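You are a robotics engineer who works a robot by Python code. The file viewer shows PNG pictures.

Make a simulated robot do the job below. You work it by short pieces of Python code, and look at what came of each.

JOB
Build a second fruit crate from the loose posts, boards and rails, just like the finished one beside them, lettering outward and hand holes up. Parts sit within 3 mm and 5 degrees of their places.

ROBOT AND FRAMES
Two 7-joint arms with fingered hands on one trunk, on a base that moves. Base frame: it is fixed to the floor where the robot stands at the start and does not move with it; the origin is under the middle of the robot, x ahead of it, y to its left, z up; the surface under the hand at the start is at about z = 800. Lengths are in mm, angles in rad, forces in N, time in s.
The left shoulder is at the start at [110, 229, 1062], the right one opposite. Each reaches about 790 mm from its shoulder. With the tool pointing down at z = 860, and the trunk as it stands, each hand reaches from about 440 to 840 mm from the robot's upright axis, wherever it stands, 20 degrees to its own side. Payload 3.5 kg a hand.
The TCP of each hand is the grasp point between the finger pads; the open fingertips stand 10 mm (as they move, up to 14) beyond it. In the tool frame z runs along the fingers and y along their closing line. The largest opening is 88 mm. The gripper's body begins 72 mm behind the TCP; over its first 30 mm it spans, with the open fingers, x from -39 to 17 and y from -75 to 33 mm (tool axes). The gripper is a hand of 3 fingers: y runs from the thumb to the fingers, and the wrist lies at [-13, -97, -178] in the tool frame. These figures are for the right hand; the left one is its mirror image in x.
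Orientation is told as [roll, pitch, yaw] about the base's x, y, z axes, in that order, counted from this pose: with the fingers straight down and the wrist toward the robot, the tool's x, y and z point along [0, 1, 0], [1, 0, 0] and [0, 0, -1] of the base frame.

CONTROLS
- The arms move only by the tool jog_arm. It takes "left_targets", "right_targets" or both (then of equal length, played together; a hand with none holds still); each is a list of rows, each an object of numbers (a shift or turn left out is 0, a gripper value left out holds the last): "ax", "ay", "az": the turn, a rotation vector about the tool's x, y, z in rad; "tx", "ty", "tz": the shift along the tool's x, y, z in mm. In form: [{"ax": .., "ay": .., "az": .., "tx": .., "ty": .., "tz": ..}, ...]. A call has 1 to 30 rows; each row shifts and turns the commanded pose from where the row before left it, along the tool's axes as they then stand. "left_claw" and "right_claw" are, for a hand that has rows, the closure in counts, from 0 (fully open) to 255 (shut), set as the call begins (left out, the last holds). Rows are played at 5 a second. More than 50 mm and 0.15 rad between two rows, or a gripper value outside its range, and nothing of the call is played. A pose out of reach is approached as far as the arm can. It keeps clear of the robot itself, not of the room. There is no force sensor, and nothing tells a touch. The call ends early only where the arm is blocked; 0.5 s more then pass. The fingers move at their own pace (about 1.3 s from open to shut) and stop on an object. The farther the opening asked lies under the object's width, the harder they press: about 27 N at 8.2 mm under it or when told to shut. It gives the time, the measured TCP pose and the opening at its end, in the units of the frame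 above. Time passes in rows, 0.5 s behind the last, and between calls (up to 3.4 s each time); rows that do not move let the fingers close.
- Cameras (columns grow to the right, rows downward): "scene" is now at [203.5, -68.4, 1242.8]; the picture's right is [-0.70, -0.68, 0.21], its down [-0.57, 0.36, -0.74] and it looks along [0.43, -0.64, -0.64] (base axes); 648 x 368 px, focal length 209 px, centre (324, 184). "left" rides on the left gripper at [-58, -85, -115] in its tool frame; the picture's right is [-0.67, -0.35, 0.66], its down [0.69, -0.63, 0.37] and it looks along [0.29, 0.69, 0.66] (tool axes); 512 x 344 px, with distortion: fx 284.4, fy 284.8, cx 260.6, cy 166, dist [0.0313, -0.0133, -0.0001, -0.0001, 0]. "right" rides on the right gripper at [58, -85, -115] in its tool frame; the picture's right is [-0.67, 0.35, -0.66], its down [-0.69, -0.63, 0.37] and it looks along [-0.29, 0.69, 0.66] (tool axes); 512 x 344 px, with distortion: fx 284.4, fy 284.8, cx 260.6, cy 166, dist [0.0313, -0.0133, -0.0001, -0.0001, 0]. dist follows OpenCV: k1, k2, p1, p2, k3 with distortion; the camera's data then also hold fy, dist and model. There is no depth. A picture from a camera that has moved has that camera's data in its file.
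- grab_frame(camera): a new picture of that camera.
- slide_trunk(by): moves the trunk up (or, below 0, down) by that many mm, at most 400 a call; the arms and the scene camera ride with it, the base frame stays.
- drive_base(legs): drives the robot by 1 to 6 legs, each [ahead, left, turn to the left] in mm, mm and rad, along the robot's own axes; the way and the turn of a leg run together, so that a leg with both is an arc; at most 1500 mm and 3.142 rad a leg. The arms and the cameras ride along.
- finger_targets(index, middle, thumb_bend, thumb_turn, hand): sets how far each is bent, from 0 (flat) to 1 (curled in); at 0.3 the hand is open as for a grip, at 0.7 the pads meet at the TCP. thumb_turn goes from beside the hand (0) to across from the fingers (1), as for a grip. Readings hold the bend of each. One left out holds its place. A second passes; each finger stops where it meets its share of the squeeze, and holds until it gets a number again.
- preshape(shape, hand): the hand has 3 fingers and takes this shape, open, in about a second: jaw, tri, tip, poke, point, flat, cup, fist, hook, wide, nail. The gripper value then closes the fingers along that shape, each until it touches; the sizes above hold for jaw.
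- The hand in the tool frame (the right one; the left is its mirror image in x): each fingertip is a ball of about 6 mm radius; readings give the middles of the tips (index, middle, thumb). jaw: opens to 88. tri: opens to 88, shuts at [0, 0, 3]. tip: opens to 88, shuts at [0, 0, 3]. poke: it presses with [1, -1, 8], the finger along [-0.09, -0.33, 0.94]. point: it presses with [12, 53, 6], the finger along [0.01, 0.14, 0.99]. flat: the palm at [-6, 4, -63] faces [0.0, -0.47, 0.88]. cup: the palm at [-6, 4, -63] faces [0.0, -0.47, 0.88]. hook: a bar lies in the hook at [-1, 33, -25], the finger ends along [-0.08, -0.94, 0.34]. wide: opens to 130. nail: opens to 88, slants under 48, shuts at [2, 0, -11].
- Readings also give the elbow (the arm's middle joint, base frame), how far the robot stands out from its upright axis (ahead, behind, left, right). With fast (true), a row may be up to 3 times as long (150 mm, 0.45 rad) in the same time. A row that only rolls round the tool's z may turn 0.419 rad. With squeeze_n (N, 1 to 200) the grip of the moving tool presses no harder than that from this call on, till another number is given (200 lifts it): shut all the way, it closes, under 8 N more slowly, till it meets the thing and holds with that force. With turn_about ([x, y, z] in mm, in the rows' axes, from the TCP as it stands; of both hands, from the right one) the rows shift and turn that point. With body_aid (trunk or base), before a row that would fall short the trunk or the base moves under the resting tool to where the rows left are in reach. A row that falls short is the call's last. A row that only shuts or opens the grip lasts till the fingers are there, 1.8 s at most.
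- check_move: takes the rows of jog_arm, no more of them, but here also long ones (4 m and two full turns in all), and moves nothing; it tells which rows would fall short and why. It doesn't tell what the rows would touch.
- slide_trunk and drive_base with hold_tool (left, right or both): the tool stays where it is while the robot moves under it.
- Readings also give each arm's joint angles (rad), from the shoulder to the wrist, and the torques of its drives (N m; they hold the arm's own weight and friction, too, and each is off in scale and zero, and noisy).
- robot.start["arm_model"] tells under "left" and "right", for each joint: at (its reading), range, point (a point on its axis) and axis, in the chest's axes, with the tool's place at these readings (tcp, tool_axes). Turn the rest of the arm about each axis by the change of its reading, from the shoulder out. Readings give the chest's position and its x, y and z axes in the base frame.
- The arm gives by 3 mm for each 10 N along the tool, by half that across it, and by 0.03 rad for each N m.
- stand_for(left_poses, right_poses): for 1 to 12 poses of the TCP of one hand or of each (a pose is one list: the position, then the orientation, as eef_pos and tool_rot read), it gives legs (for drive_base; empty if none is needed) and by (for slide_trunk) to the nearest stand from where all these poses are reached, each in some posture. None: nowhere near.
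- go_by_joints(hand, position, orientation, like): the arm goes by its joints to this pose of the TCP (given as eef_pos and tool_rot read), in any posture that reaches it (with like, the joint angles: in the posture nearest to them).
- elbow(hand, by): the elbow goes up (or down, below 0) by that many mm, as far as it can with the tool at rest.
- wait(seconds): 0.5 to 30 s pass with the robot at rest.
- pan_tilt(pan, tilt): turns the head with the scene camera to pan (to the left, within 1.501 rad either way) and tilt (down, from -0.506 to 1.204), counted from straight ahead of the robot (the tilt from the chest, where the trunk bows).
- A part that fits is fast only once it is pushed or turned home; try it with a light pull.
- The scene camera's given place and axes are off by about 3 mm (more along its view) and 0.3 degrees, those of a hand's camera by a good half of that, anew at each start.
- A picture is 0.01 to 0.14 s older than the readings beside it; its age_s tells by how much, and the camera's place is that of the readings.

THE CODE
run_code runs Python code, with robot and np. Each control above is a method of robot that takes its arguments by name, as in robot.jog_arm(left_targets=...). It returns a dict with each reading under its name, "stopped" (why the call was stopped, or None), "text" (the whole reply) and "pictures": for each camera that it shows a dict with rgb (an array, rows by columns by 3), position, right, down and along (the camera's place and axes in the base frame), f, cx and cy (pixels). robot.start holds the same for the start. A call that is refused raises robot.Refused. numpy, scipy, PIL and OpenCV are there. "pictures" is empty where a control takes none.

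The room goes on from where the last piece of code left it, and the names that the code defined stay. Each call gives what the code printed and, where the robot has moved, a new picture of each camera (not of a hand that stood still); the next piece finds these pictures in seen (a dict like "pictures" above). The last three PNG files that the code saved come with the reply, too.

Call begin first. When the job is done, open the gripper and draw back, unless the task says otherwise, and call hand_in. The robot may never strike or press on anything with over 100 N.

Request:
begin()

```text
The code runs in /workdir/runs/start0.
t: 0.0
left_eef_pos: [465.0, -30.6, 1212.3]
left_tool_rot: [0.001, 0.001, 0.0]
left_opening: 87.7
left_shape: jaw
left_bend: [0.3, 0.3, 0.3, 0.97]
left_fingertips: [[-5.2, 48.9, 1.9], [8.7, 50.0, 2.1], [0.3, -50.5, 0.9]]
left_joint angles: [2.789, 0.74, -1.539, 1.417, 2.519, -1.95, 1.89]
left_joint torques: [10.02, 3.92, 3.7, -3.56, -0.33, -0.11, 0.0]
left_elbow: [283.0, 244.7, 1308.1]
right_eef_pos: [312.4, -405.3, 1096.8]
right_tool_rot: [0.004, 0.002, -0.001]
right_opening: 87.6
right_shape: jaw
right_bend: [0.3, 0.3, 0.3, 0.97]
right_fingertips: [[4.8, 48.7, 2.3], [-9.4, 50.6, 2.0], [0.1, -49.3, 1.7]]
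right_joint angles: [-0.798, 1.494, 1.95, 2.169, 2.602, -2.044, 1.194]
right_joint torques: [-0.71, 3.96, 4.43, -1.84, -0.14, 0.16, 0.03]
right_elbow: [26.6, -531.1, 1090.1]
trunk travel left (down, up): [-125.0, 330.0]
robot x, y, heading: [3.9, -1.0, -0.005]
stands out: [530.0, 238.0, 306.0, 605.0]
chest position: [59.0, -2.1, 1039.8]
chest axes: [[0.9588, 0.0005, -0.2841], [0.0, 1.0, 0.0016], [0.2841, -0.0016, 0.9588]]
head pan, tilt: [-0.822, 0.518]
at 0 s; pictures: scene, right, left
```

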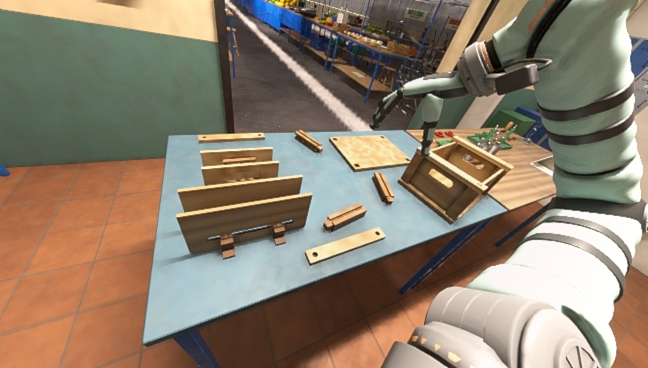

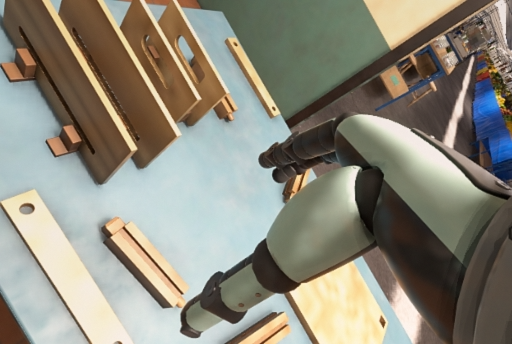

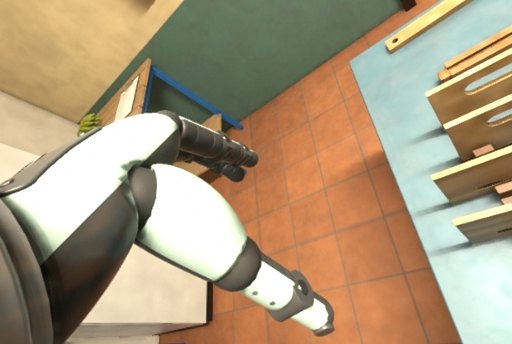

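```python
import json, time
from PIL import Image
print(robot.start.keys())
for k,v in robot.start.items():
    if k not in ('pictures','text'): print(k, v)
for k,p in robot.start['pictures'].items():
    print(k,{a:b for a,b in p.items() if a!='rgb'})
p=robot.start['pictures']['scene']
Image.fromarray(p['rgb']).crop((130,100,560,350)).resize((1720,1000),Image.LANCZOS).save('a.png')
print([m for m in dir(robot) if not m.startswith('_')])
```

```text
dict_keys(['stopped', 'text', 't', 'left_eef_pos', 'left_tool_rot', 'left_opening', 'left_shape', 'left_bend', 'left_fingertips', 'left_joint angles', 'left_joint torques', 'left_elbow', 'right_eef_pos', 'right_tool_rot', 'right_opening', 'right_shape', 'right_bend', 'right_fingertips', 'right_joint angles', 'right_joint torques', 'right_elbow', 'trunk travel left (down, up)', 'robot x, y, heading', 'stands out', 'chest position', 'chest axes', 'head pan, tilt', 'pictures', 'arm_model'])
stopped None
t 0.0
left_eef_pos [465.0, -30.6, 1212.3]
left_tool_rot [0.001, 0.001, 0.0]
left_opening 87.7
left_shape jaw
left_bend [0.3, 0.3, 0.3, 0.97]
left_fingertips [[-5.2, 48.9, 1.9], [8.7, 50.0, 2.1], [0.3, -50.5, 0.9]]
left_joint angles [2.789, 0.74, -1.539, 1.417, 2.519, -1.95, 1.89]
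left_joint torques [10.02, 3.92, 3.7, -3.56, -0.33, -0.11, 0.0]
left_elbow [283.0, 244.7, 1308.1]
right_eef_pos [312.4, -405.3, 1096.8]
right_tool_rot [0.004, 0.002, -0.001]
right_opening 87.6
right_shape jaw
right_bend [0.3, 0.3, 0.3, 0.97]
right_fingertips [[4.8, 48.7, 2.3], [-9.4, 50.6, 2.0], [0.1, -49.3, 1.7]]
right_joint angles [-0.798, 1.494, 1.95, 2.169, 2.602, -2.044, 1.194]
right_joint torques [-0.71, 3.96, 4.43, -1.84, -0.14, 0.16, 0.03]
right_elbow [26.6, -531.1, 1090.1]
trunk travel left (down, up) [-125.0, 330.0]
robot x, y, heading [3.9, -1.0, -0.005]
stands out [530.0, 238.0, 306.0, 605.0]
chest position [59.0, -2.1, 1039.8]
chest axes [[0.9588, 0.0005, -0.2841], [0.0, 1.0, 0.0016], [0.2841, -0.0016, 0.9588]]
head pan, tilt [-0.822, 0.518]
arm_model {'left': {'at': [2.78939, 0.73932, -1.53868, 1.41721, 2.51834, -1.94971, 1.89019], 'range': [[-1.15192, 2.96706], [-0.40143, 2.56563], [-2.56563, 2.56563], [0.03491, 2.51327], [-2.86234, 2.86234], [-2.86234, 2.86234], [-3.00197, 3.00197]], 'point': [[36.9, 174.7, 0.3], [43.7, 230.7, 37.1], [71.7, 244.9, 121.8], [140.3, 249.4, 323.2], [163.4, 171.4, 373.9], [194.8, -13.2, 426.1], [239.1, -13.3, 393.5]], 'axis': [[0.0004, -0.9558, -0.294], [-0.9396, -0.101, 0.3271], [-0.3096, -0.1566, -0.9379], [0.9438, 0.0693, -0.3232], [-0.1617, 0.9497, -0.2684], [-0.8902, 0.2718, -0.3656], [-0.8049, 0.0021, 0.5933]], 'slides': [False, False, False, False, False, False, False], 'tcp': [338.5, -26.4, 283.4], 'tool_axes': [[0.0008, 1.0, -0.0024], [0.9583, -0.0001, 0.2858], [0.2858, -0.0025, -0.9583]]}, 'right': {'at': [-0.79692, 1.49383, 1.94953, 2.16962, 2.60316, -2.04291, 1.19398], 'range': [[-1.15192, 2.96706], [-0.40143, 2.56563], [-2.56563, 2.56563], [0.03491, 2.51327], [-2.86234, 2.86234], [-2.86234, 2.86234], [-3.00197, 3.00197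]], 'point': [[36.8, -171.3, 0.8], [22.5, -236.9, 6.6], [-1.4, -324.0, 9.3], [-46.7, -529.2, 42.5], [-6.6, -508.8, 127.2], [79.6, -414.3, 273.6], [123.8, -414.3, 240.9]], 'axis': [[-0.0013, -0.9549, 0.297], [-0.7008, 0.2127, 0.6809], [-0.2638, -0.9641, 0.0297], [-0.8962, 0.2564, 0.3621], [0.4433, 0.4866, 0.7528], [0.8805, -0.3181, 0.3515], [0.8046, -0.0013, -0.5938]], 'slides': [False, False, False, False, False, False, False], 'tcp': [223.2, -401.9, 130.8], 'tool_axes': [[0.0001, 1.0, -0.002], [0.9585, 0.0004, 0.2853], [0.2853, -0.0019, -0.9584]]}}
scene {'position': array([ 203.5,  -68.4, 1242.8]), 'right': array([-0.7028, -0.6806,  0.2071]), 'down': array([-0.5697,  0.364 , -0.7368]), 'along': array([ 0.4261, -0.6358, -0.6436]), 'f': 208.7, 'cx': 324.0, 'cy': 184.0, 'age_s': 0.023}
right {'position': array([ 227.4, -347.9, 1212. ]), 'right': array([ 0.3496, -0.6704,  0.6544]), 'down': array([-0.6307, -0.6849, -0.3648]), 'along': array([ 0.6928, -0.2853, -0.6623]), 'f': 284.4, 'cx': 260.6, 'cy': 166.0, 'fy': 284.8, 'dist': array([ 0.0313, -0.0133, -0.0001, -0.0001,  0.    ]), 'model': 'radial', 'age_s': 0.039}
left {'position': array([ 381.4,  -88.9, 1327.5]), 'right': array([-0.35  , -0.6689, -0.6557]), 'down': array([-0.6293,  0.6865, -0.3644]), 'along': array([ 0.6939,  0.2851, -0.6612]), 'f': 284.4, 'cx': 260.6, 'cy': 166.0, 'fy': 284.8, 'dist': array([ 0.0313, -0.0133, -0.0001, -0.0001,  0.    ]), 'model': 'radial', 'age_s': 0.049}
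['Refused', 'start']
at 0 s; pictures: a.png
```

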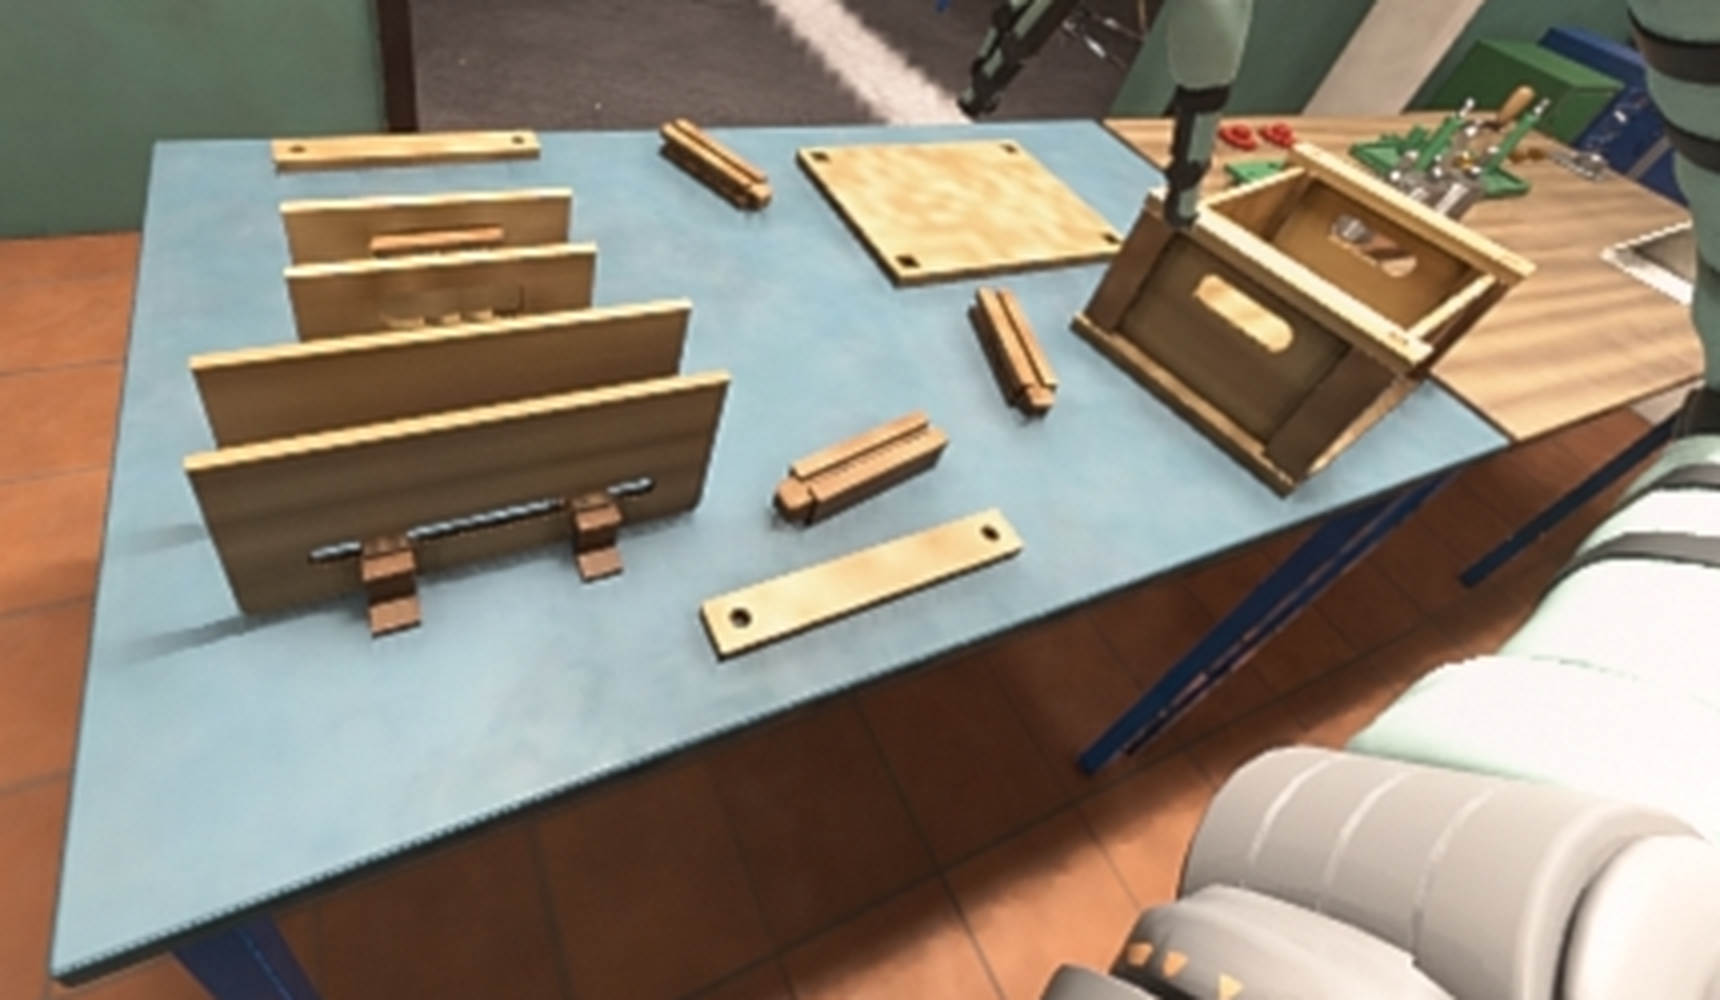

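```python
import cv2
from scipy.spatial.transform import Rotation as Rot
from PIL import ImageDraw
np.set_printoptions(precision=2, suppress=True, linewidth=160)
def camK(p):
    return np.array([[p['f'],0,p['cx']],[0,p.get('fy',p['f']),p['cy']],[0,0,1.]]), np.array(p.get('dist',np.zeros(5)),float)
def camR(p):
    M=np.array([p['right'],p['down'],p['along']],float).T
    u,s,vt=np.linalg.svd(M); return u@vt
def ray(p,uv):
    K,d=camK(p)
    n=cv2.undistortPoints(np.array(uv,float).reshape(-1,1,2),K,d).reshape(-1,2)
    v=np.c_[n,np.ones(len(n))]@camR(p).T
    v/=np.linalg.norm(v,axis=1)[:,None]
    return v
def hit(p,uv,z):
    v=ray(p,uv); o=np.array(p['position'],float)
    t=(z-o[2])/v[:,2]
    return (o+v*t[:,None]).squeeze()
def proj(p,P):
    P=np.array(P,float).reshape(-1,3)
    c=(P-np.array(p['position']))@camR(p)
    K,d=camK(p)
    z=np.where(c[:,2]>1,c[:,2],np.nan)
    x=c[:,0]/z;y=c[:,1]/z
    r2=x*x+y*y
    k=1+d[0]*r2+d[1]*r2*r2
    if d[0]!=0: k=np.where(r2<2.5,k,np.nan)
    xd=x*k+2*d[2]*x*y+d[3]*(r2+2*x*x); yd=y*k+d[2]*(r2+2*y*y)+2*d[3]*x*y
    return np.c_[K[0,0]*xd+K[0,2],K[1,1]*yd+K[1,2]]
def tri(obs):
    A=np.zeros((3,3));b=np.zeros(3)
    for p,uv in obs:
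        v=ray(p,uv)[0];M=np.eye(3)-np.outer(v,v);A+=M;b+=M@np.array(p['position'])
    X=np.linalg.solve(A,b)
    return X,[ (proj(p,X)[0]-np.array(uv)).round(1).tolist() for p,uv in obs]
def rect(p,z,xr,yr,s=1.0,grid=50):
    # top view: image up = +x, image left = +y
    xs=np.arange(xr[1],xr[0],-1/s); ys=np.arange(yr[1],yr[0],-1/s)
    X,Y=np.meshgrid(xs,ys,indexing='ij')
    uv=proj(p,np.c_[X.ravel(),Y.ravel(),np.full(X.size,z)]).reshape(X.shape+(2,))
    uv=np.nan_to_num(uv,nan=-10).astype(np.float32)
    im=cv2.remap(p['rgb'],uv[...,0],uv[...,1],cv2.INTER_CUBIC)
    im=Image.fromarray(im);d=ImageDraw.Draw(im,'RGBA')
    if grid:
        for x in np.arange(np.ceil(xr[0]/grid)*grid,xr[1],grid):
            r=(xr[1]-x)*s; d.line([(0,r),(im.size[0],r)],fill=(255,0,0,70)); d.text((2,r),str(int(x)),fill=(255,255,0))
        for y in np.arange(np.ceil(yr[0]/grid)*grid,yr[1],grid):
            c=(yr[1]-y)*s; d.line([(c,0),(c,im.size[1])],fill=(255,0,0,70)); d.text((c,2),str(int(y)),fill=(255,255,0))
    return im
P0=robot.start['pictures']
rect(P0['scene'],800,(-300,1100),(-1300,100),0.8,100).save('a.png')
rect(P0['right'],800,(-300,1100),(-1300,100),0.8,100).save('b.png')
```

```text
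at 0 s; pictures: a.png, b.png
```

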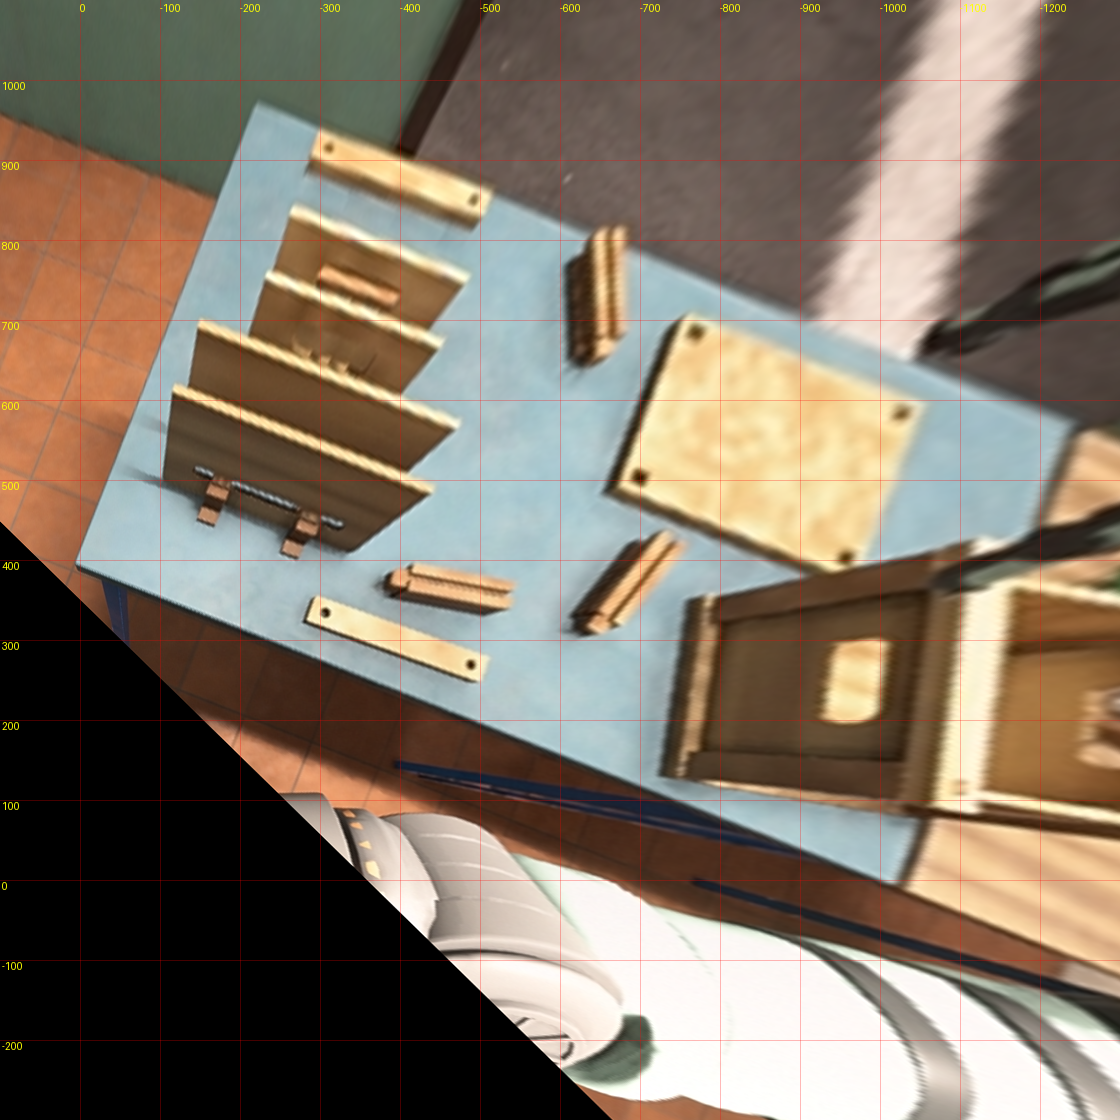

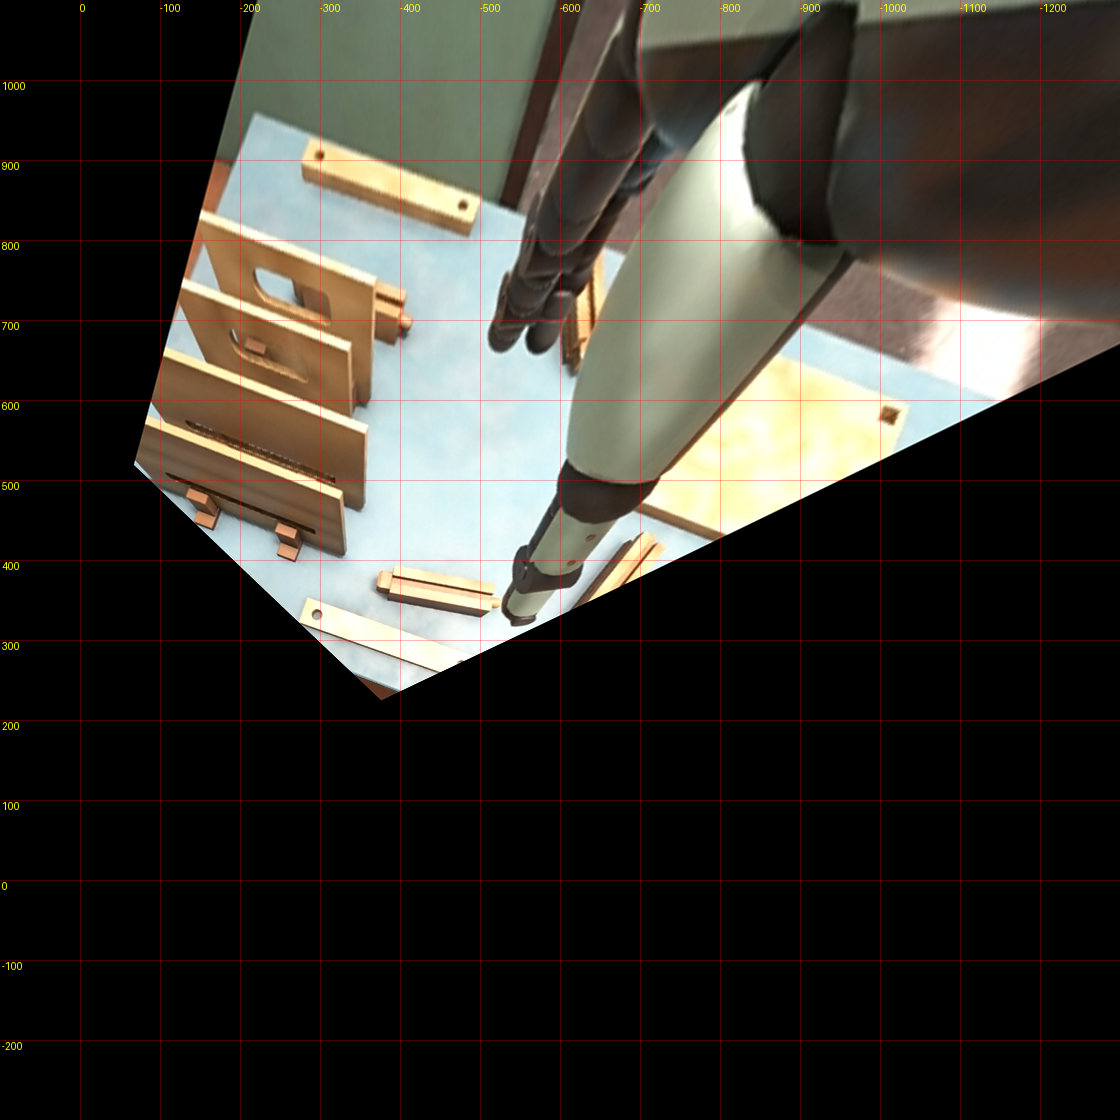

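```python
ims=[]
looks={}
for pan,tilt in [(-1.5,0.5),(-0.3,1.2),(0.6,0.5),(1.5,0.5)]:
    r=robot.pan_tilt(pan=pan,tilt=tilt)
    looks[(pan,tilt)]=r['pictures']['scene']
    ims.append(r['pictures']['scene']['rgb'])
print(r['text'])
Image.fromarray(np.vstack([np.hstack(ims[:2]),np.hstack(ims[2:])])).save('a.png')
r=robot.pan_tilt(pan=-0.8,tilt=0.5)
```

```text
Traceback (most recent call last):
  File "code3", line 6, in <module>
    looks[(pan,tilt)]=r['pictures']['scene']
                      ~~~~~~~~~~~~~^^^^^^^^^
KeyError: 'scene'
at 1 s; pictures: scene
```

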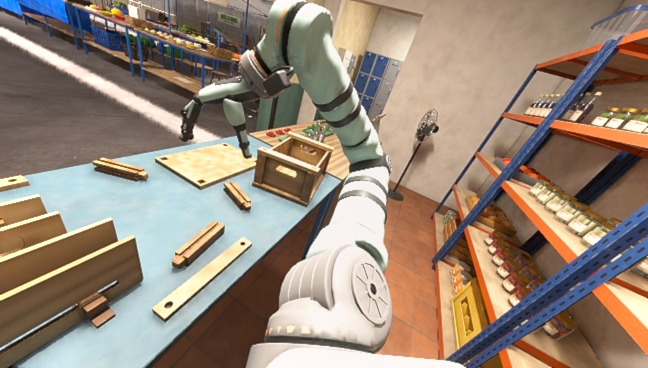

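```python
def grab(c):
    r=robot.grab_frame(camera=c)
    return r['pictures'][c]
r=robot.grab_frame(camera='scene'); print(r.keys(), r['text'])
ims=[]
looks={}
for pan,tilt in [(-1.5,1.0),(-0.3,1.2),(0.6,0.5),(1.5,0.7)]:
    r=robot.pan_tilt(pan=pan,tilt=tilt)
    looks[(pan,tilt)]=grab('scene')
    ims.append(looks[(pan,tilt)]['rgb'])
print(r['text'])
Image.fromarray(np.vstack([np.hstack(ims[:2]),np.hstack(ims[2:])])).save('a.png')
r=robot.pan_tilt(pan=-0.8,tilt=0.5)
```

```text
dict_keys(['stopped', 'text', 'taken', 'pictures']) taken
t: 7.8
left_eef_pos: [464.9, -30.4, 1212.3]
left_tool_rot: [0.003, 0.001, 0.0]
left_opening: 87.7
left_shape: jaw
left_bend: [0.3, 0.3, 0.3, 0.97]
left_fingertips: [[-5.2, 48.9, 1.9], [8.7, 50.0, 2.1], [0.3, -50.5, 0.9]]
left_joint angles: [2.789, 0.738, -1.539, 1.415, 2.52, -1.951, 1.89]
left_joint torques: [9.66, 4.36, 3.8, -3.73, -0.38, -0.09, -0.01]
left_elbow: [283.0, 244.7, 1308.1]
right_eef_pos: [312.2, -405.0, 1096.9]
right_tool_rot: [0.004, 0.002, -0.001]
right_opening: 87.6
right_shape: jaw
right_bend: [0.3, 0.3, 0.3, 0.97]
right_fingertips: [[4.8, 48.7, 2.3], [-9.4, 50.6, 2.0], [0.1, -49.3, 1.7]]
right_joint angles: [-0.798, 1.494, 1.951, 2.169, 2.606, -2.044, 1.196]
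right_joint torques: [-0.88, 4.12, 4.4, -1.76, -0.12, 0.14, 0.04]
right_elbow: [26.6, -531.1, 1090.1]
trunk travel left (down, up): [-125.0, 330.0]
robot x, y, heading: [3.9, -1.0, -0.005]
stands out: [530.0, 238.0, 306.0, 605.0]
chest position: [58.9, -2.0, 1039.8]
chest axes: [[0.9588, 0.0004, -0.284], [0.0, 1.0, 0.0016], [0.284, -0.0015, 0.9588]]
head pan, tilt: [1.499, 0.702]
at 10 s; pictures: scene, a.png
```

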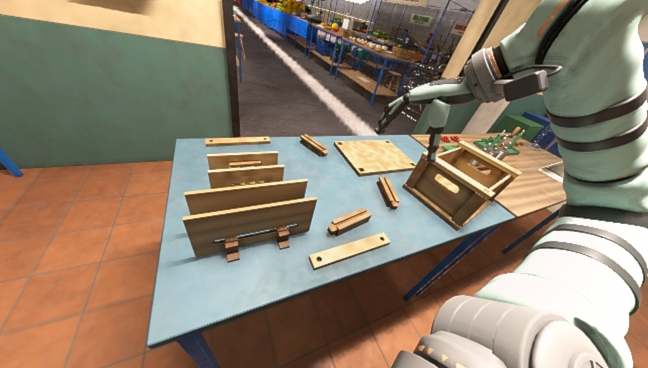

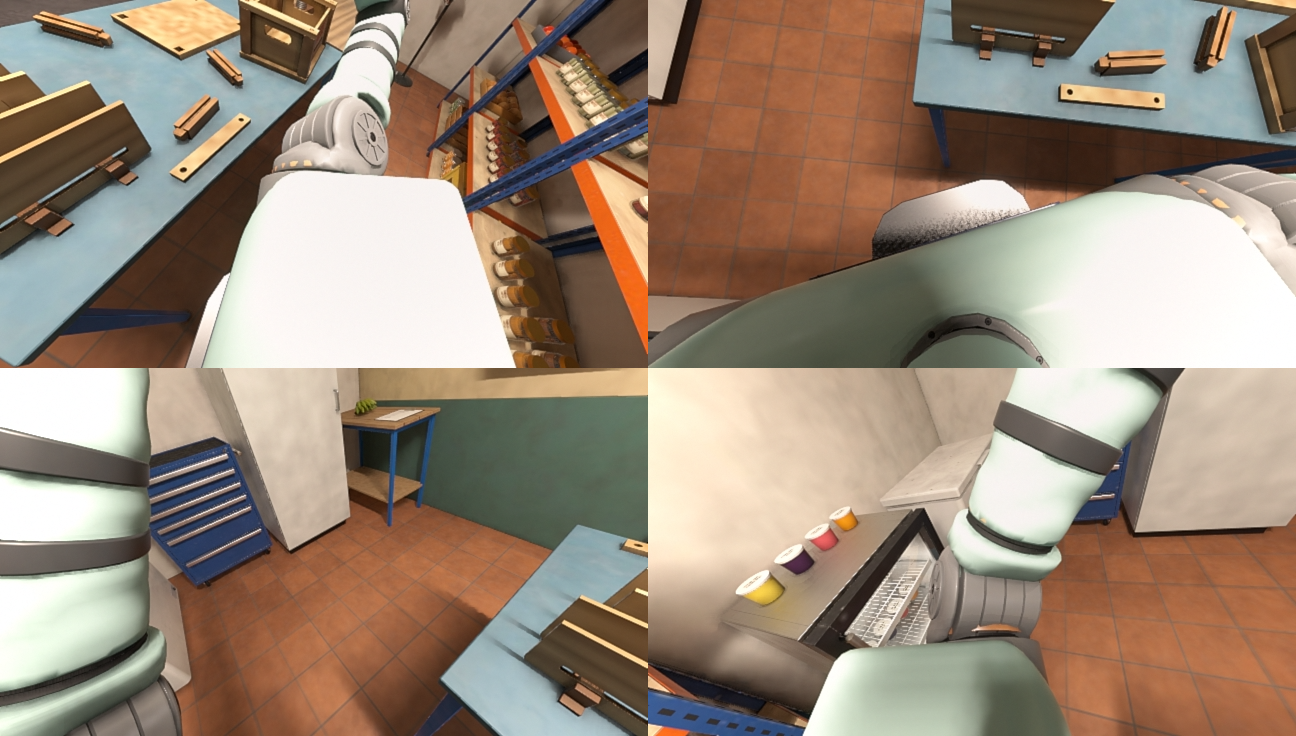

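```python
TH=np.radians(-21.0)
RT=Rot.from_euler('z',TH).as_matrix()   # table axes in base frame
def toT(p):
    q=dict(p)
    for k in ('position','right','down','along'): q[k]=RT.T@np.array(p[k],float)
    return q
ims=[np.array(rect(toT(looks[k]),0,(-1000,1200),(-2000,1000),0.25,200)) for k in [(-1.5,1.0),(-0.3,1.2)]]
ims2=[np.array(rect(toT(looks[k]),0,(-1000,1200),(-2000,1000),0.25,200)) for k in [(1.5,0.7)]]+[np.array(rect(toT(P0['scene']),0,(-1000,1200),(-2000,1000),0.25,200))]
Image.fromarray(np.vstack([np.hstack(ims),np.hstack(ims2)])).save('a.png')
rect(toT(P0['scene']),800,(250,1100),(-950,450),1,100).save('b.png')
```

```text
at 10 s; pictures: a.png, b.png
```

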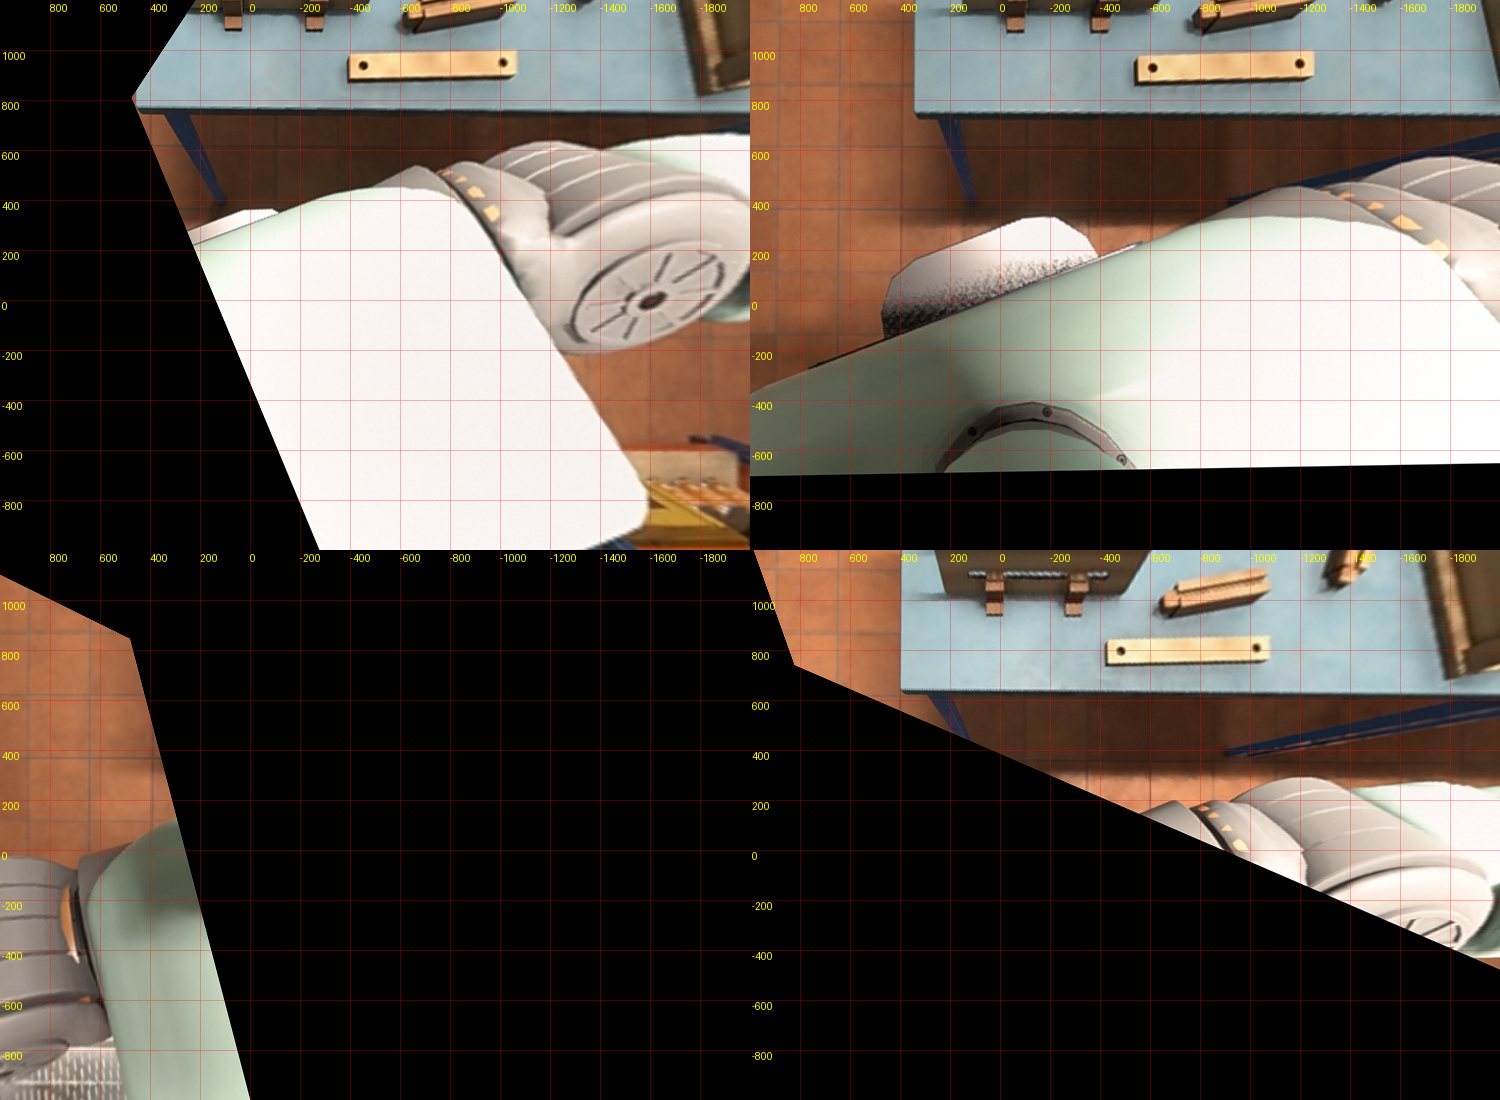

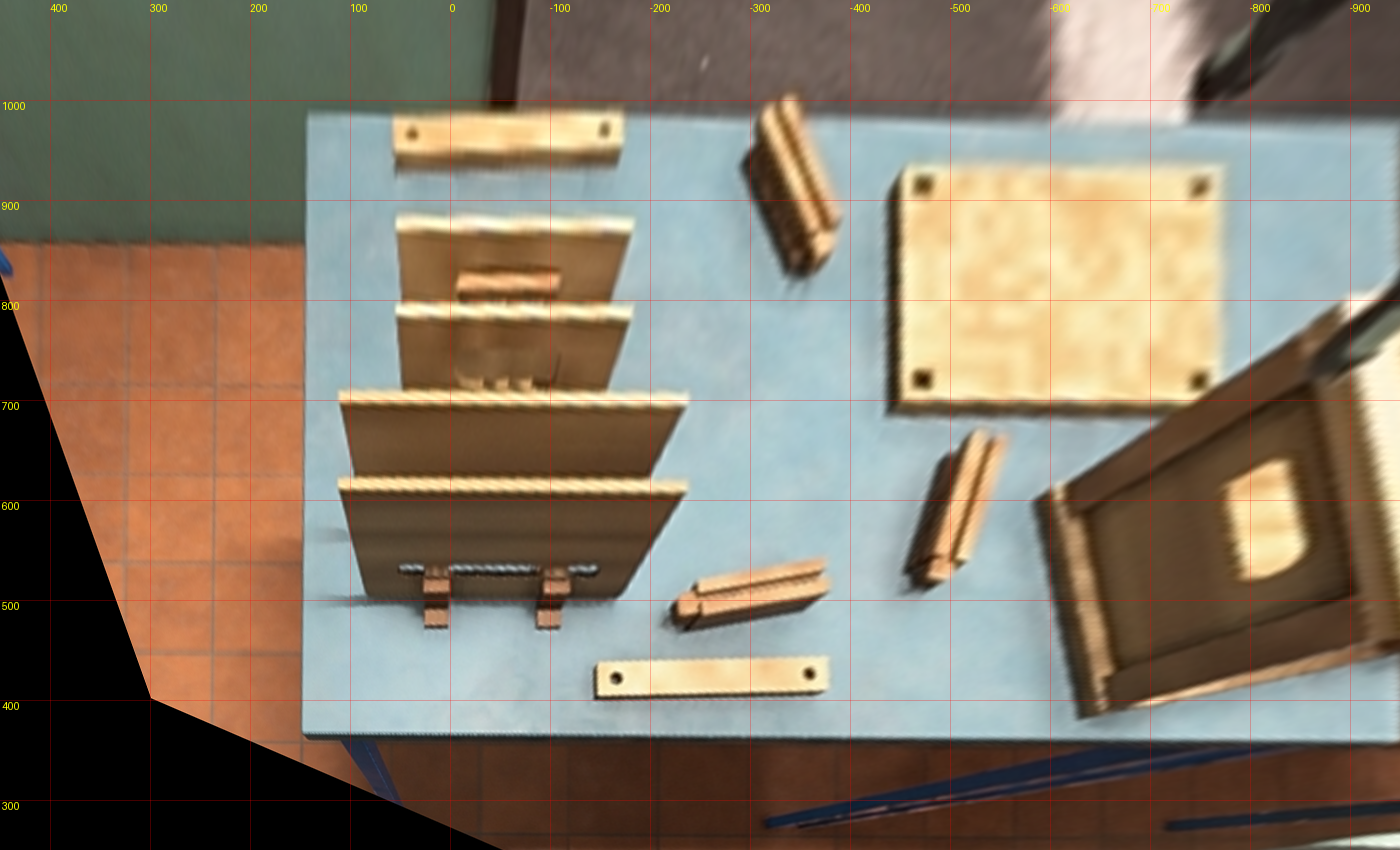

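```python
R0=np.array([[0,1,0],[1,0,0],[0,0,-1.]]).T
def rpy2R(rpy): return Rot.from_euler('xyz',rpy).as_matrix()@R0
def R2rpy(R): return Rot.from_matrix(R@R0.T).as_euler('xyz')
S={'r':robot.start}
def upd(r):
    if 'right_eef_pos' in r: S['r']=r
    if r.get('stopped'): print('STOPPED:',r['stopped'])
    return r
def pose(h,r=None):
    r=r or S['r']
    return RT.T@np.array(r[h+'_eef_pos']), RT.T@rpy2R(r[h+'_tool_rot'])
def basepose():
    x,y,hd=S['r']['robot x, y, heading']
    return (RT.T@np.array([x,y,0]))[:2], hd-TH
def st():
    r=S['r']
    for h in ('left','right'):
        p,R=pose(h); print(h,p,'rpy',np.degrees(R2rpy(R)),'open',r[h+'_opening'],'q',np.array(r[h+'_joint angles']),'elb',RT.T@np.array(r[h+'_elbow']))
    print('base',basepose(),'out',r['stands out'],'trunk',r['trunk travel left (down, up)'],'chest',RT.T@np.array(r['chest position']),'t',r['t'])
def drive_to(u,v,hd=0,**kw):
    b,h=basepose()
    d=np.array([u,v])-b
    c,s=np.cos(h),np.sin(h)
    legs=[[float(c*d[0]+s*d[1]),float(-s*d[0]+c*d[1]),0.]]
    if abs(hd-h)>0.01: legs.append([0,0,float(hd-h)])
    return upd(robot.drive_base(legs=legs,**kw))
upd(robot.pan_tilt(pan=0,tilt=0.5))
r=drive_to(0,-300,0)
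st()
print(r['pictures'].keys())
```

```text
left [ 463.93 -326.53 1211.4 ] rpy [0.17 0.17 0.26] open 87.7 q [ 2.79  0.74 -1.54  1.42  2.52 -1.95  1.89] elb [ 280.62  -51.02 1311.2 ]
right [ 310.6  -702.55 1096.3 ] rpy [0.11 0.17 0.37] open 87.7 q [-0.8   1.5   1.95  2.17  2.61 -2.04  1.2 ] elb [  24.71 -830.08 1094.1 ]
base (array([  -3.82, -301.17]), np.float64(0.005519142918809228)) out [531.0, 257.0, 307.0, 604.0] trunk [-125.0, 330.0] chest [  55.34 -300.42 1038.9 ] t 15.1
dict_keys([])
at 15 s; pictures: scene, right, left
```

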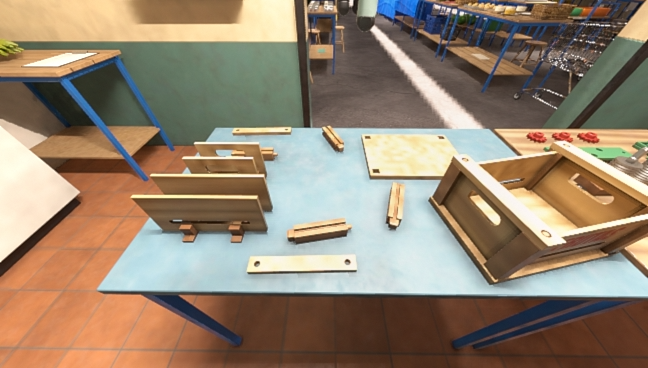

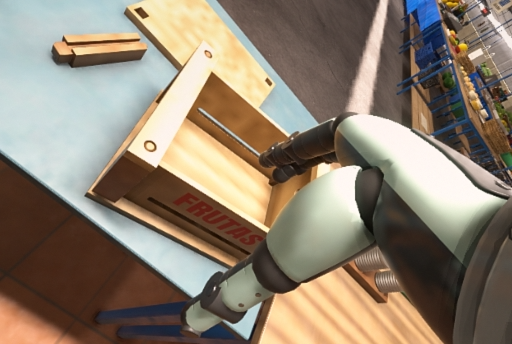

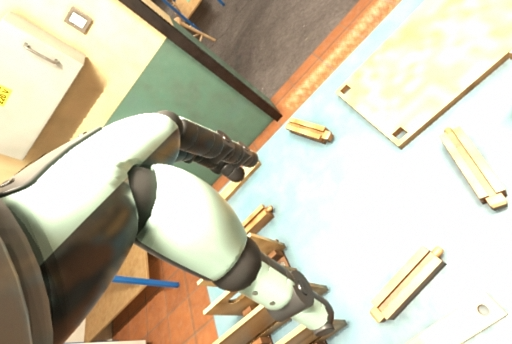

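```python
def G(c):
    p=toT(grab(c)); return p
def zoom(p,box=None,s=3,grid=20,marks=None,gamma=None):
    a=p['rgb']
    if gamma: a=(255*(a/255.)**gamma).astype(np.uint8)
    if box is None: box=(0,0,a.shape[1],a.shape[0])
    x0,y0,x1,y1=[int(b) for b in box]
    im=Image.fromarray(a).crop((x0,y0,x1,y1)).resize((int((x1-x0)*s),int((y1-y0)*s)),Image.BICUBIC)
    d=ImageDraw.Draw(im,'RGBA')
    if grid:
        for x in range(int(np.ceil(x0/grid)*grid),x1,grid):
            c=(x-x0+0.5)*s; d.line([(c,0),(c,8)],fill=(255,0,0,255)); d.text((c+2,8),str(x),fill=(255,0,255))
        for y in range(int(np.ceil(y0/grid)*grid),y1,grid):
            c=(y-y0+0.5)*s; d.line([(0,c),(8,c)],fill=(255,0,0,255)); d.text((10,c-4),str(y),fill=(255,0,255))
    if marks is not None:
        for L in marks:
            uv=proj(p,L); pts=[((u-x0+0.5)*s,(v-y0+0.5)*s) for u,v in uv if np.isfinite(u)]
            if len(pts)==1:
                u,v=pts[0]; d.ellipse([u-2,v-2,u+2,v+2],fill=(0,255,0,255))
            elif len(pts)>1: d.line(pts,fill=(0,255,0,200),width=1)
    return im
A1={c:G(c) for c in ('scene','left','right')}
zoom(A1['scene'],(110,110,648,310),3.3).save('a.png')
zoom(A1['right'],(30,0,330,300),4).save('b.png')
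```

```text
at 15 s; pictures: a.png, b.png
```

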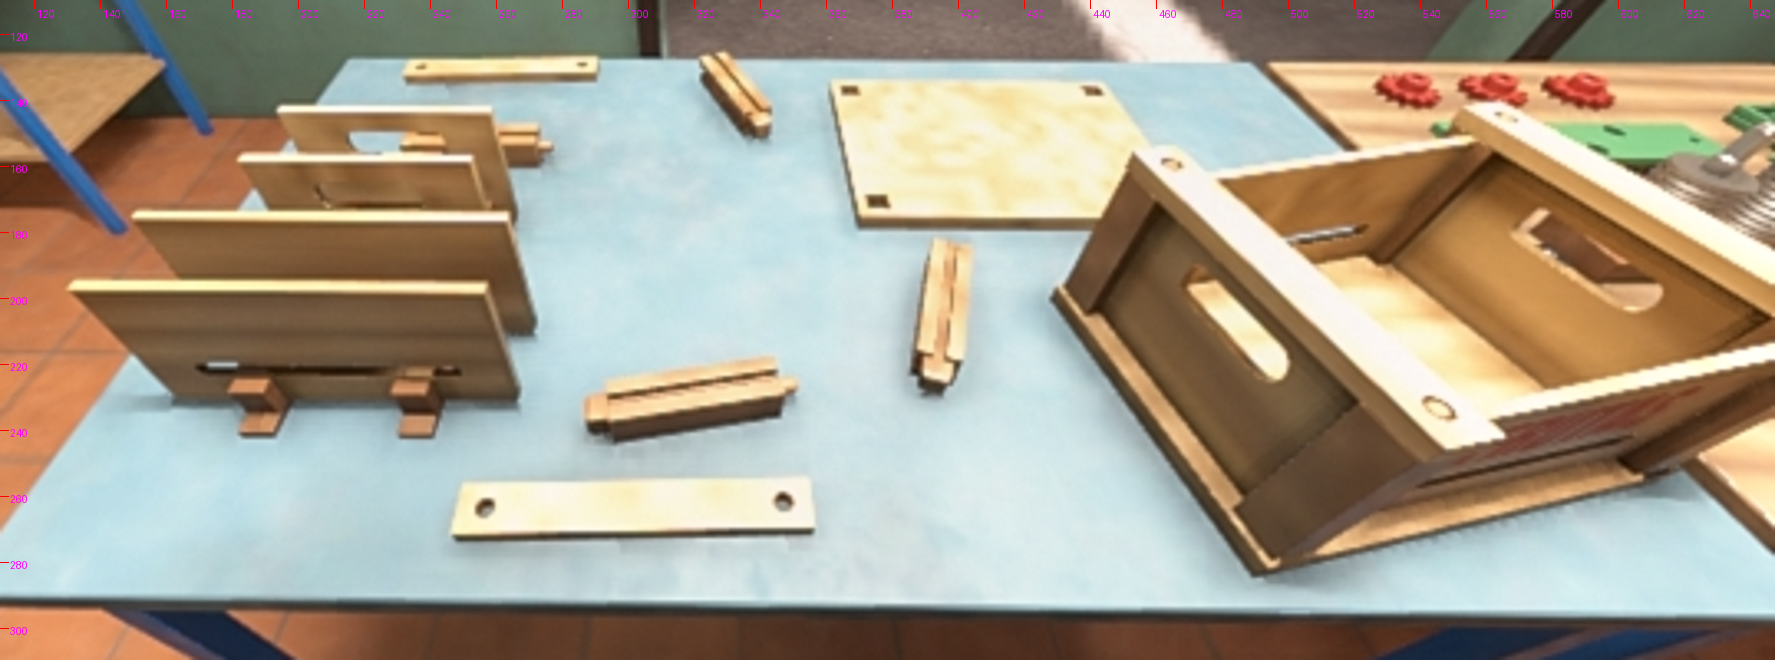

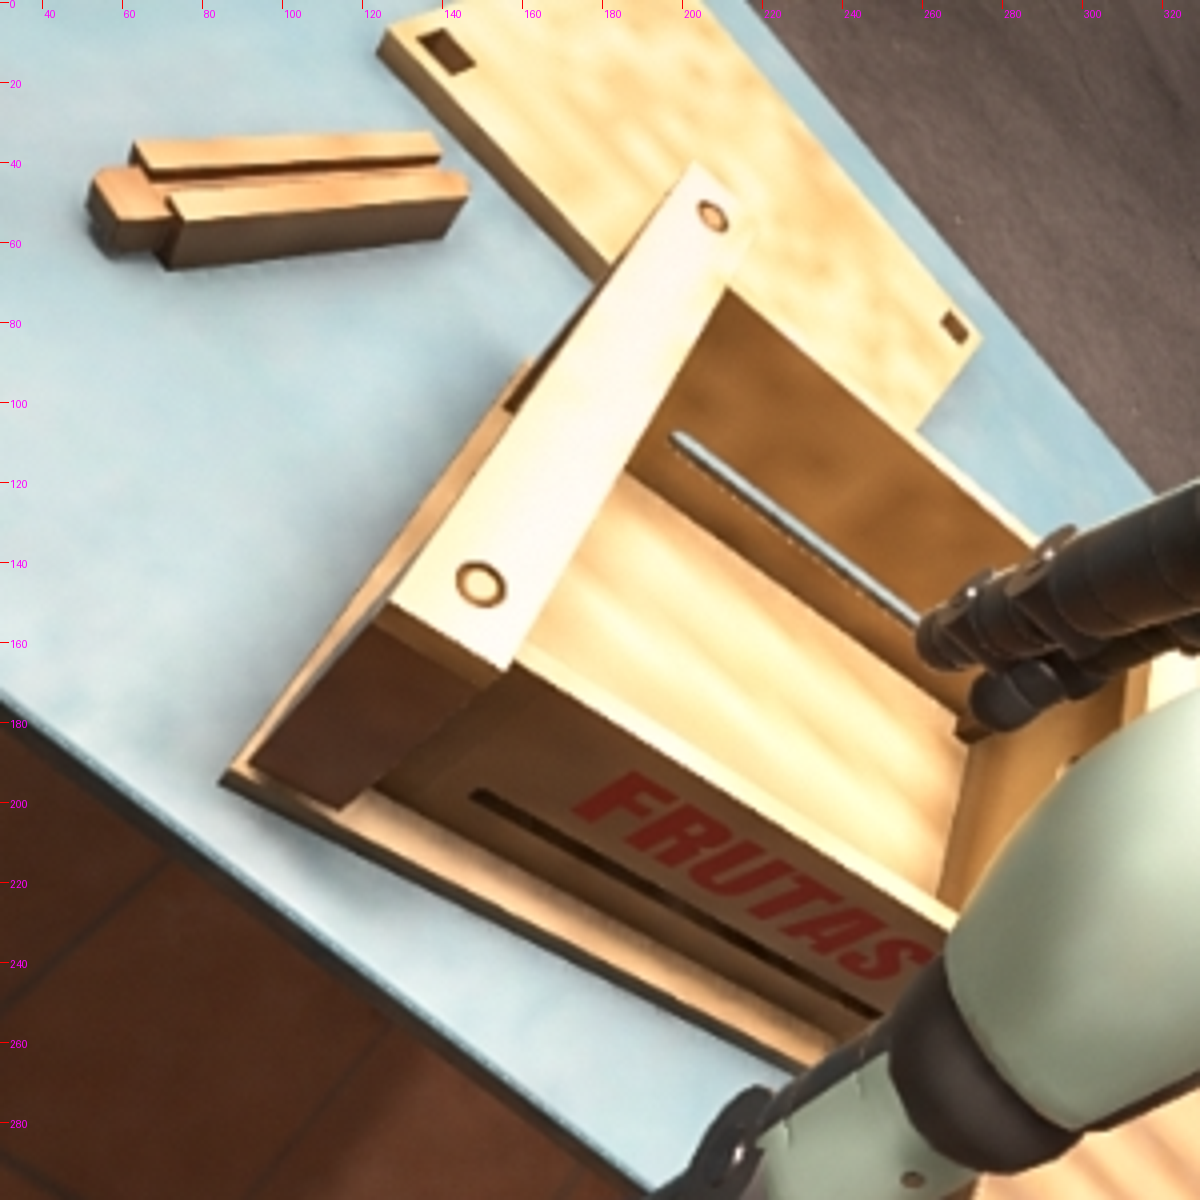

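```python
from scipy.optimize import least_squares
AM=robot.start['arm_model']
def orth(M):
    u,s,vt=np.linalg.svd(M); return u@vt
ARM={}
for h in ('left','right'):
    m=AM[h]; ax=np.array(m['axis'],float); ax/=np.linalg.norm(ax,axis=1)[:,None]
    ARM[h]=dict(at=np.array(m['at']),rng=np.array(m['range']),pt=np.array(m['point'],float),ax=ax,tcp=np.array(m['tcp'],float),R=orth(np.array(m['tool_axes'],float).T))
def rod(a,t):
    K=np.array([[0,-a[2],a[1]],[a[2],0,-a[0]],[-a[1],a[0],0]]); return np.eye(3)+np.sin(t)*K+(1-np.cos(t))*K@K
def chest(r=None):
    r=r or S['r']
    return RT.T@np.array(r['chest position']), RT.T@orth(np.array(r['chest axes']).T)
def fk(h,q,ch=None,full=False):
    m=ARM[h]; t,R=ch if ch is not None else chest()
    pts=[];axs=[]
    for i in range(7):
        pts.append(R@m['pt'][i]+t); axs.append(R@m['ax'][i])
        Ri=rod(m['ax'][i],q[i]-m['at'][i]); ti=m['pt'][i]-Ri@m['pt'][i]
        t=R@ti+t; R=R@Ri
    p=R@m['tcp']+t; Rt=R@m['R']
    if full: return p,Rt,np.array(pts),np.array(axs)
    return p,Rt
def rv(R): return Rot.from_matrix(R).as_rotvec()
def ik(h,p,R,q0,ch=None,iters=60,marg=0.05,center=0.0):
    m=ARM[h]; q=np.array(q0,float); lo=m['rng'][:,0]+marg; hi=m['rng'][:,1]-marg
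    ch=ch if ch is not None else chest()
    q=np.clip(q,lo,hi)
    for it in range(iters):
        pc,Rc,pts,axs=fk(h,q,ch,True)
        e=np.r_[(p-pc)/300,rv(R@Rc.T)]
        if np.linalg.norm(e)<1e-4 and center==0: break
        J=np.vstack([np.cross(axs,pc-pts).T/300,axs.T])
        free=np.ones(7,bool)
        for k in range(3):
            Jf=J*free
            Ji=Jf.T@np.linalg.inv(Jf@Jf.T+1e-3*np.eye(6))
            dq=Ji@e
            if center and it<iters-8:
                x=(q-(lo+hi)/2)/((hi-lo)/2)
                dq+=(np.eye(7)-Ji@Jf)@(-center*x**3*free)
            bad=((q<=lo+1e-6)&(dq<0))|((q>=hi-1e-6)&(dq>0))
            if not bad.any(): break
            free&=~bad
        n=np.abs(dq).max()
        if n>0.4: dq*=0.4/n
        q=np.clip(q+dq,lo,hi)
    pc,Rc=fk(h,q,ch)
    return q,np.linalg.norm(np.r_[(p-pc)/300,rv(R@Rc.T)])
for h in ('left','right'):
    p,R=fk(h,S['r'][h+'_joint angles']); pm,Rm=pose(h); print(p-pm,rv(R@Rm.T))
    print(fk(h,S['r'][h+'_joint angles'],full=True)[2])
def Rx(d): return Rot.from_euler('x',d,degrees=True).as_matrix()
def Ry(d): return Rot.from_euler('y',d,degrees=True).as_matrix()
def Rz(d): return Rot.from_euler('z',d,degrees=True).as_matrix()
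CMD={}
def sync(h=None):
    for k in ([h] if h else ['left','right']): CMD[k]=pose(k)
sync()
def rows_to(p0,R0_,way,step=25,astep=0.1):
    rows=[];p=p0.copy();R=R0_.copy();poses=[]
    for (p1,R1) in way:
        p1=np.array(p1,float); w=rv(R.T@R1)
        n=max(1,int(np.ceil(max(np.linalg.norm(p1-p)/step,np.linalg.norm(w)/astep)-1e-9)))
        dp=(p1-p)/n; dR=Rot.from_rotvec(w/n).as_matrix()
        for i in range(n):
            t=R.T@dp
            rows.append(dict(tx=float(t[0]),ty=float(t[1]),tz=float(t[2]),ax=float(w[0]/n),ay=float(w[1]/n),az=float(w[2]/n)))
            p=p+dp;R=R@dR;poses.append((p.copy(),R.copy()))
    return rows,poses
def check(h,way,step=25,astep=0.1):
    rows,_=rows_to(*CMD[h],way,step=1e4,astep=10)
    return robot.check_move(**{h+'_targets':rows})['text']
print(check('right',[(np.array([550,-600,1100.]),R0)]))
```

```text
[-3.29  1.98  2.79] [-0. -0.  0.]
[[  89.94 -125.54 1028.87]
 [ 106.66  -69.49 1062.27]
 [ 157.54  -55.05 1135.5 ]
 [ 280.61  -49.97 1309.04]
 [ 317.64 -127.78 1351.02]
 [ 363.67 -312.14 1392.03]
 [ 396.8  -311.99 1348.13]]
[-2.11  2.13  4.33] [-0. -0.  0.]
[[  91.68 -471.54 1029.03]
 [  79.93 -537.2  1038.61]
 [  58.36 -624.44 1048.04]
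 [  25.73 -829.84 1092.85]
 [  88.13 -809.05 1162.65]
 [ 211.8  -713.78 1278.51]
 [ 244.8  -713.49 1234.53]]
every row is in reach
right fingertips at the last pose, as now bent (base frame): [[345.0, -769.0, 1101.0], [341.0, -783.0, 1100.0], [251.0, -738.0, 1102.0]]
at 15 s; pictures: scene
```

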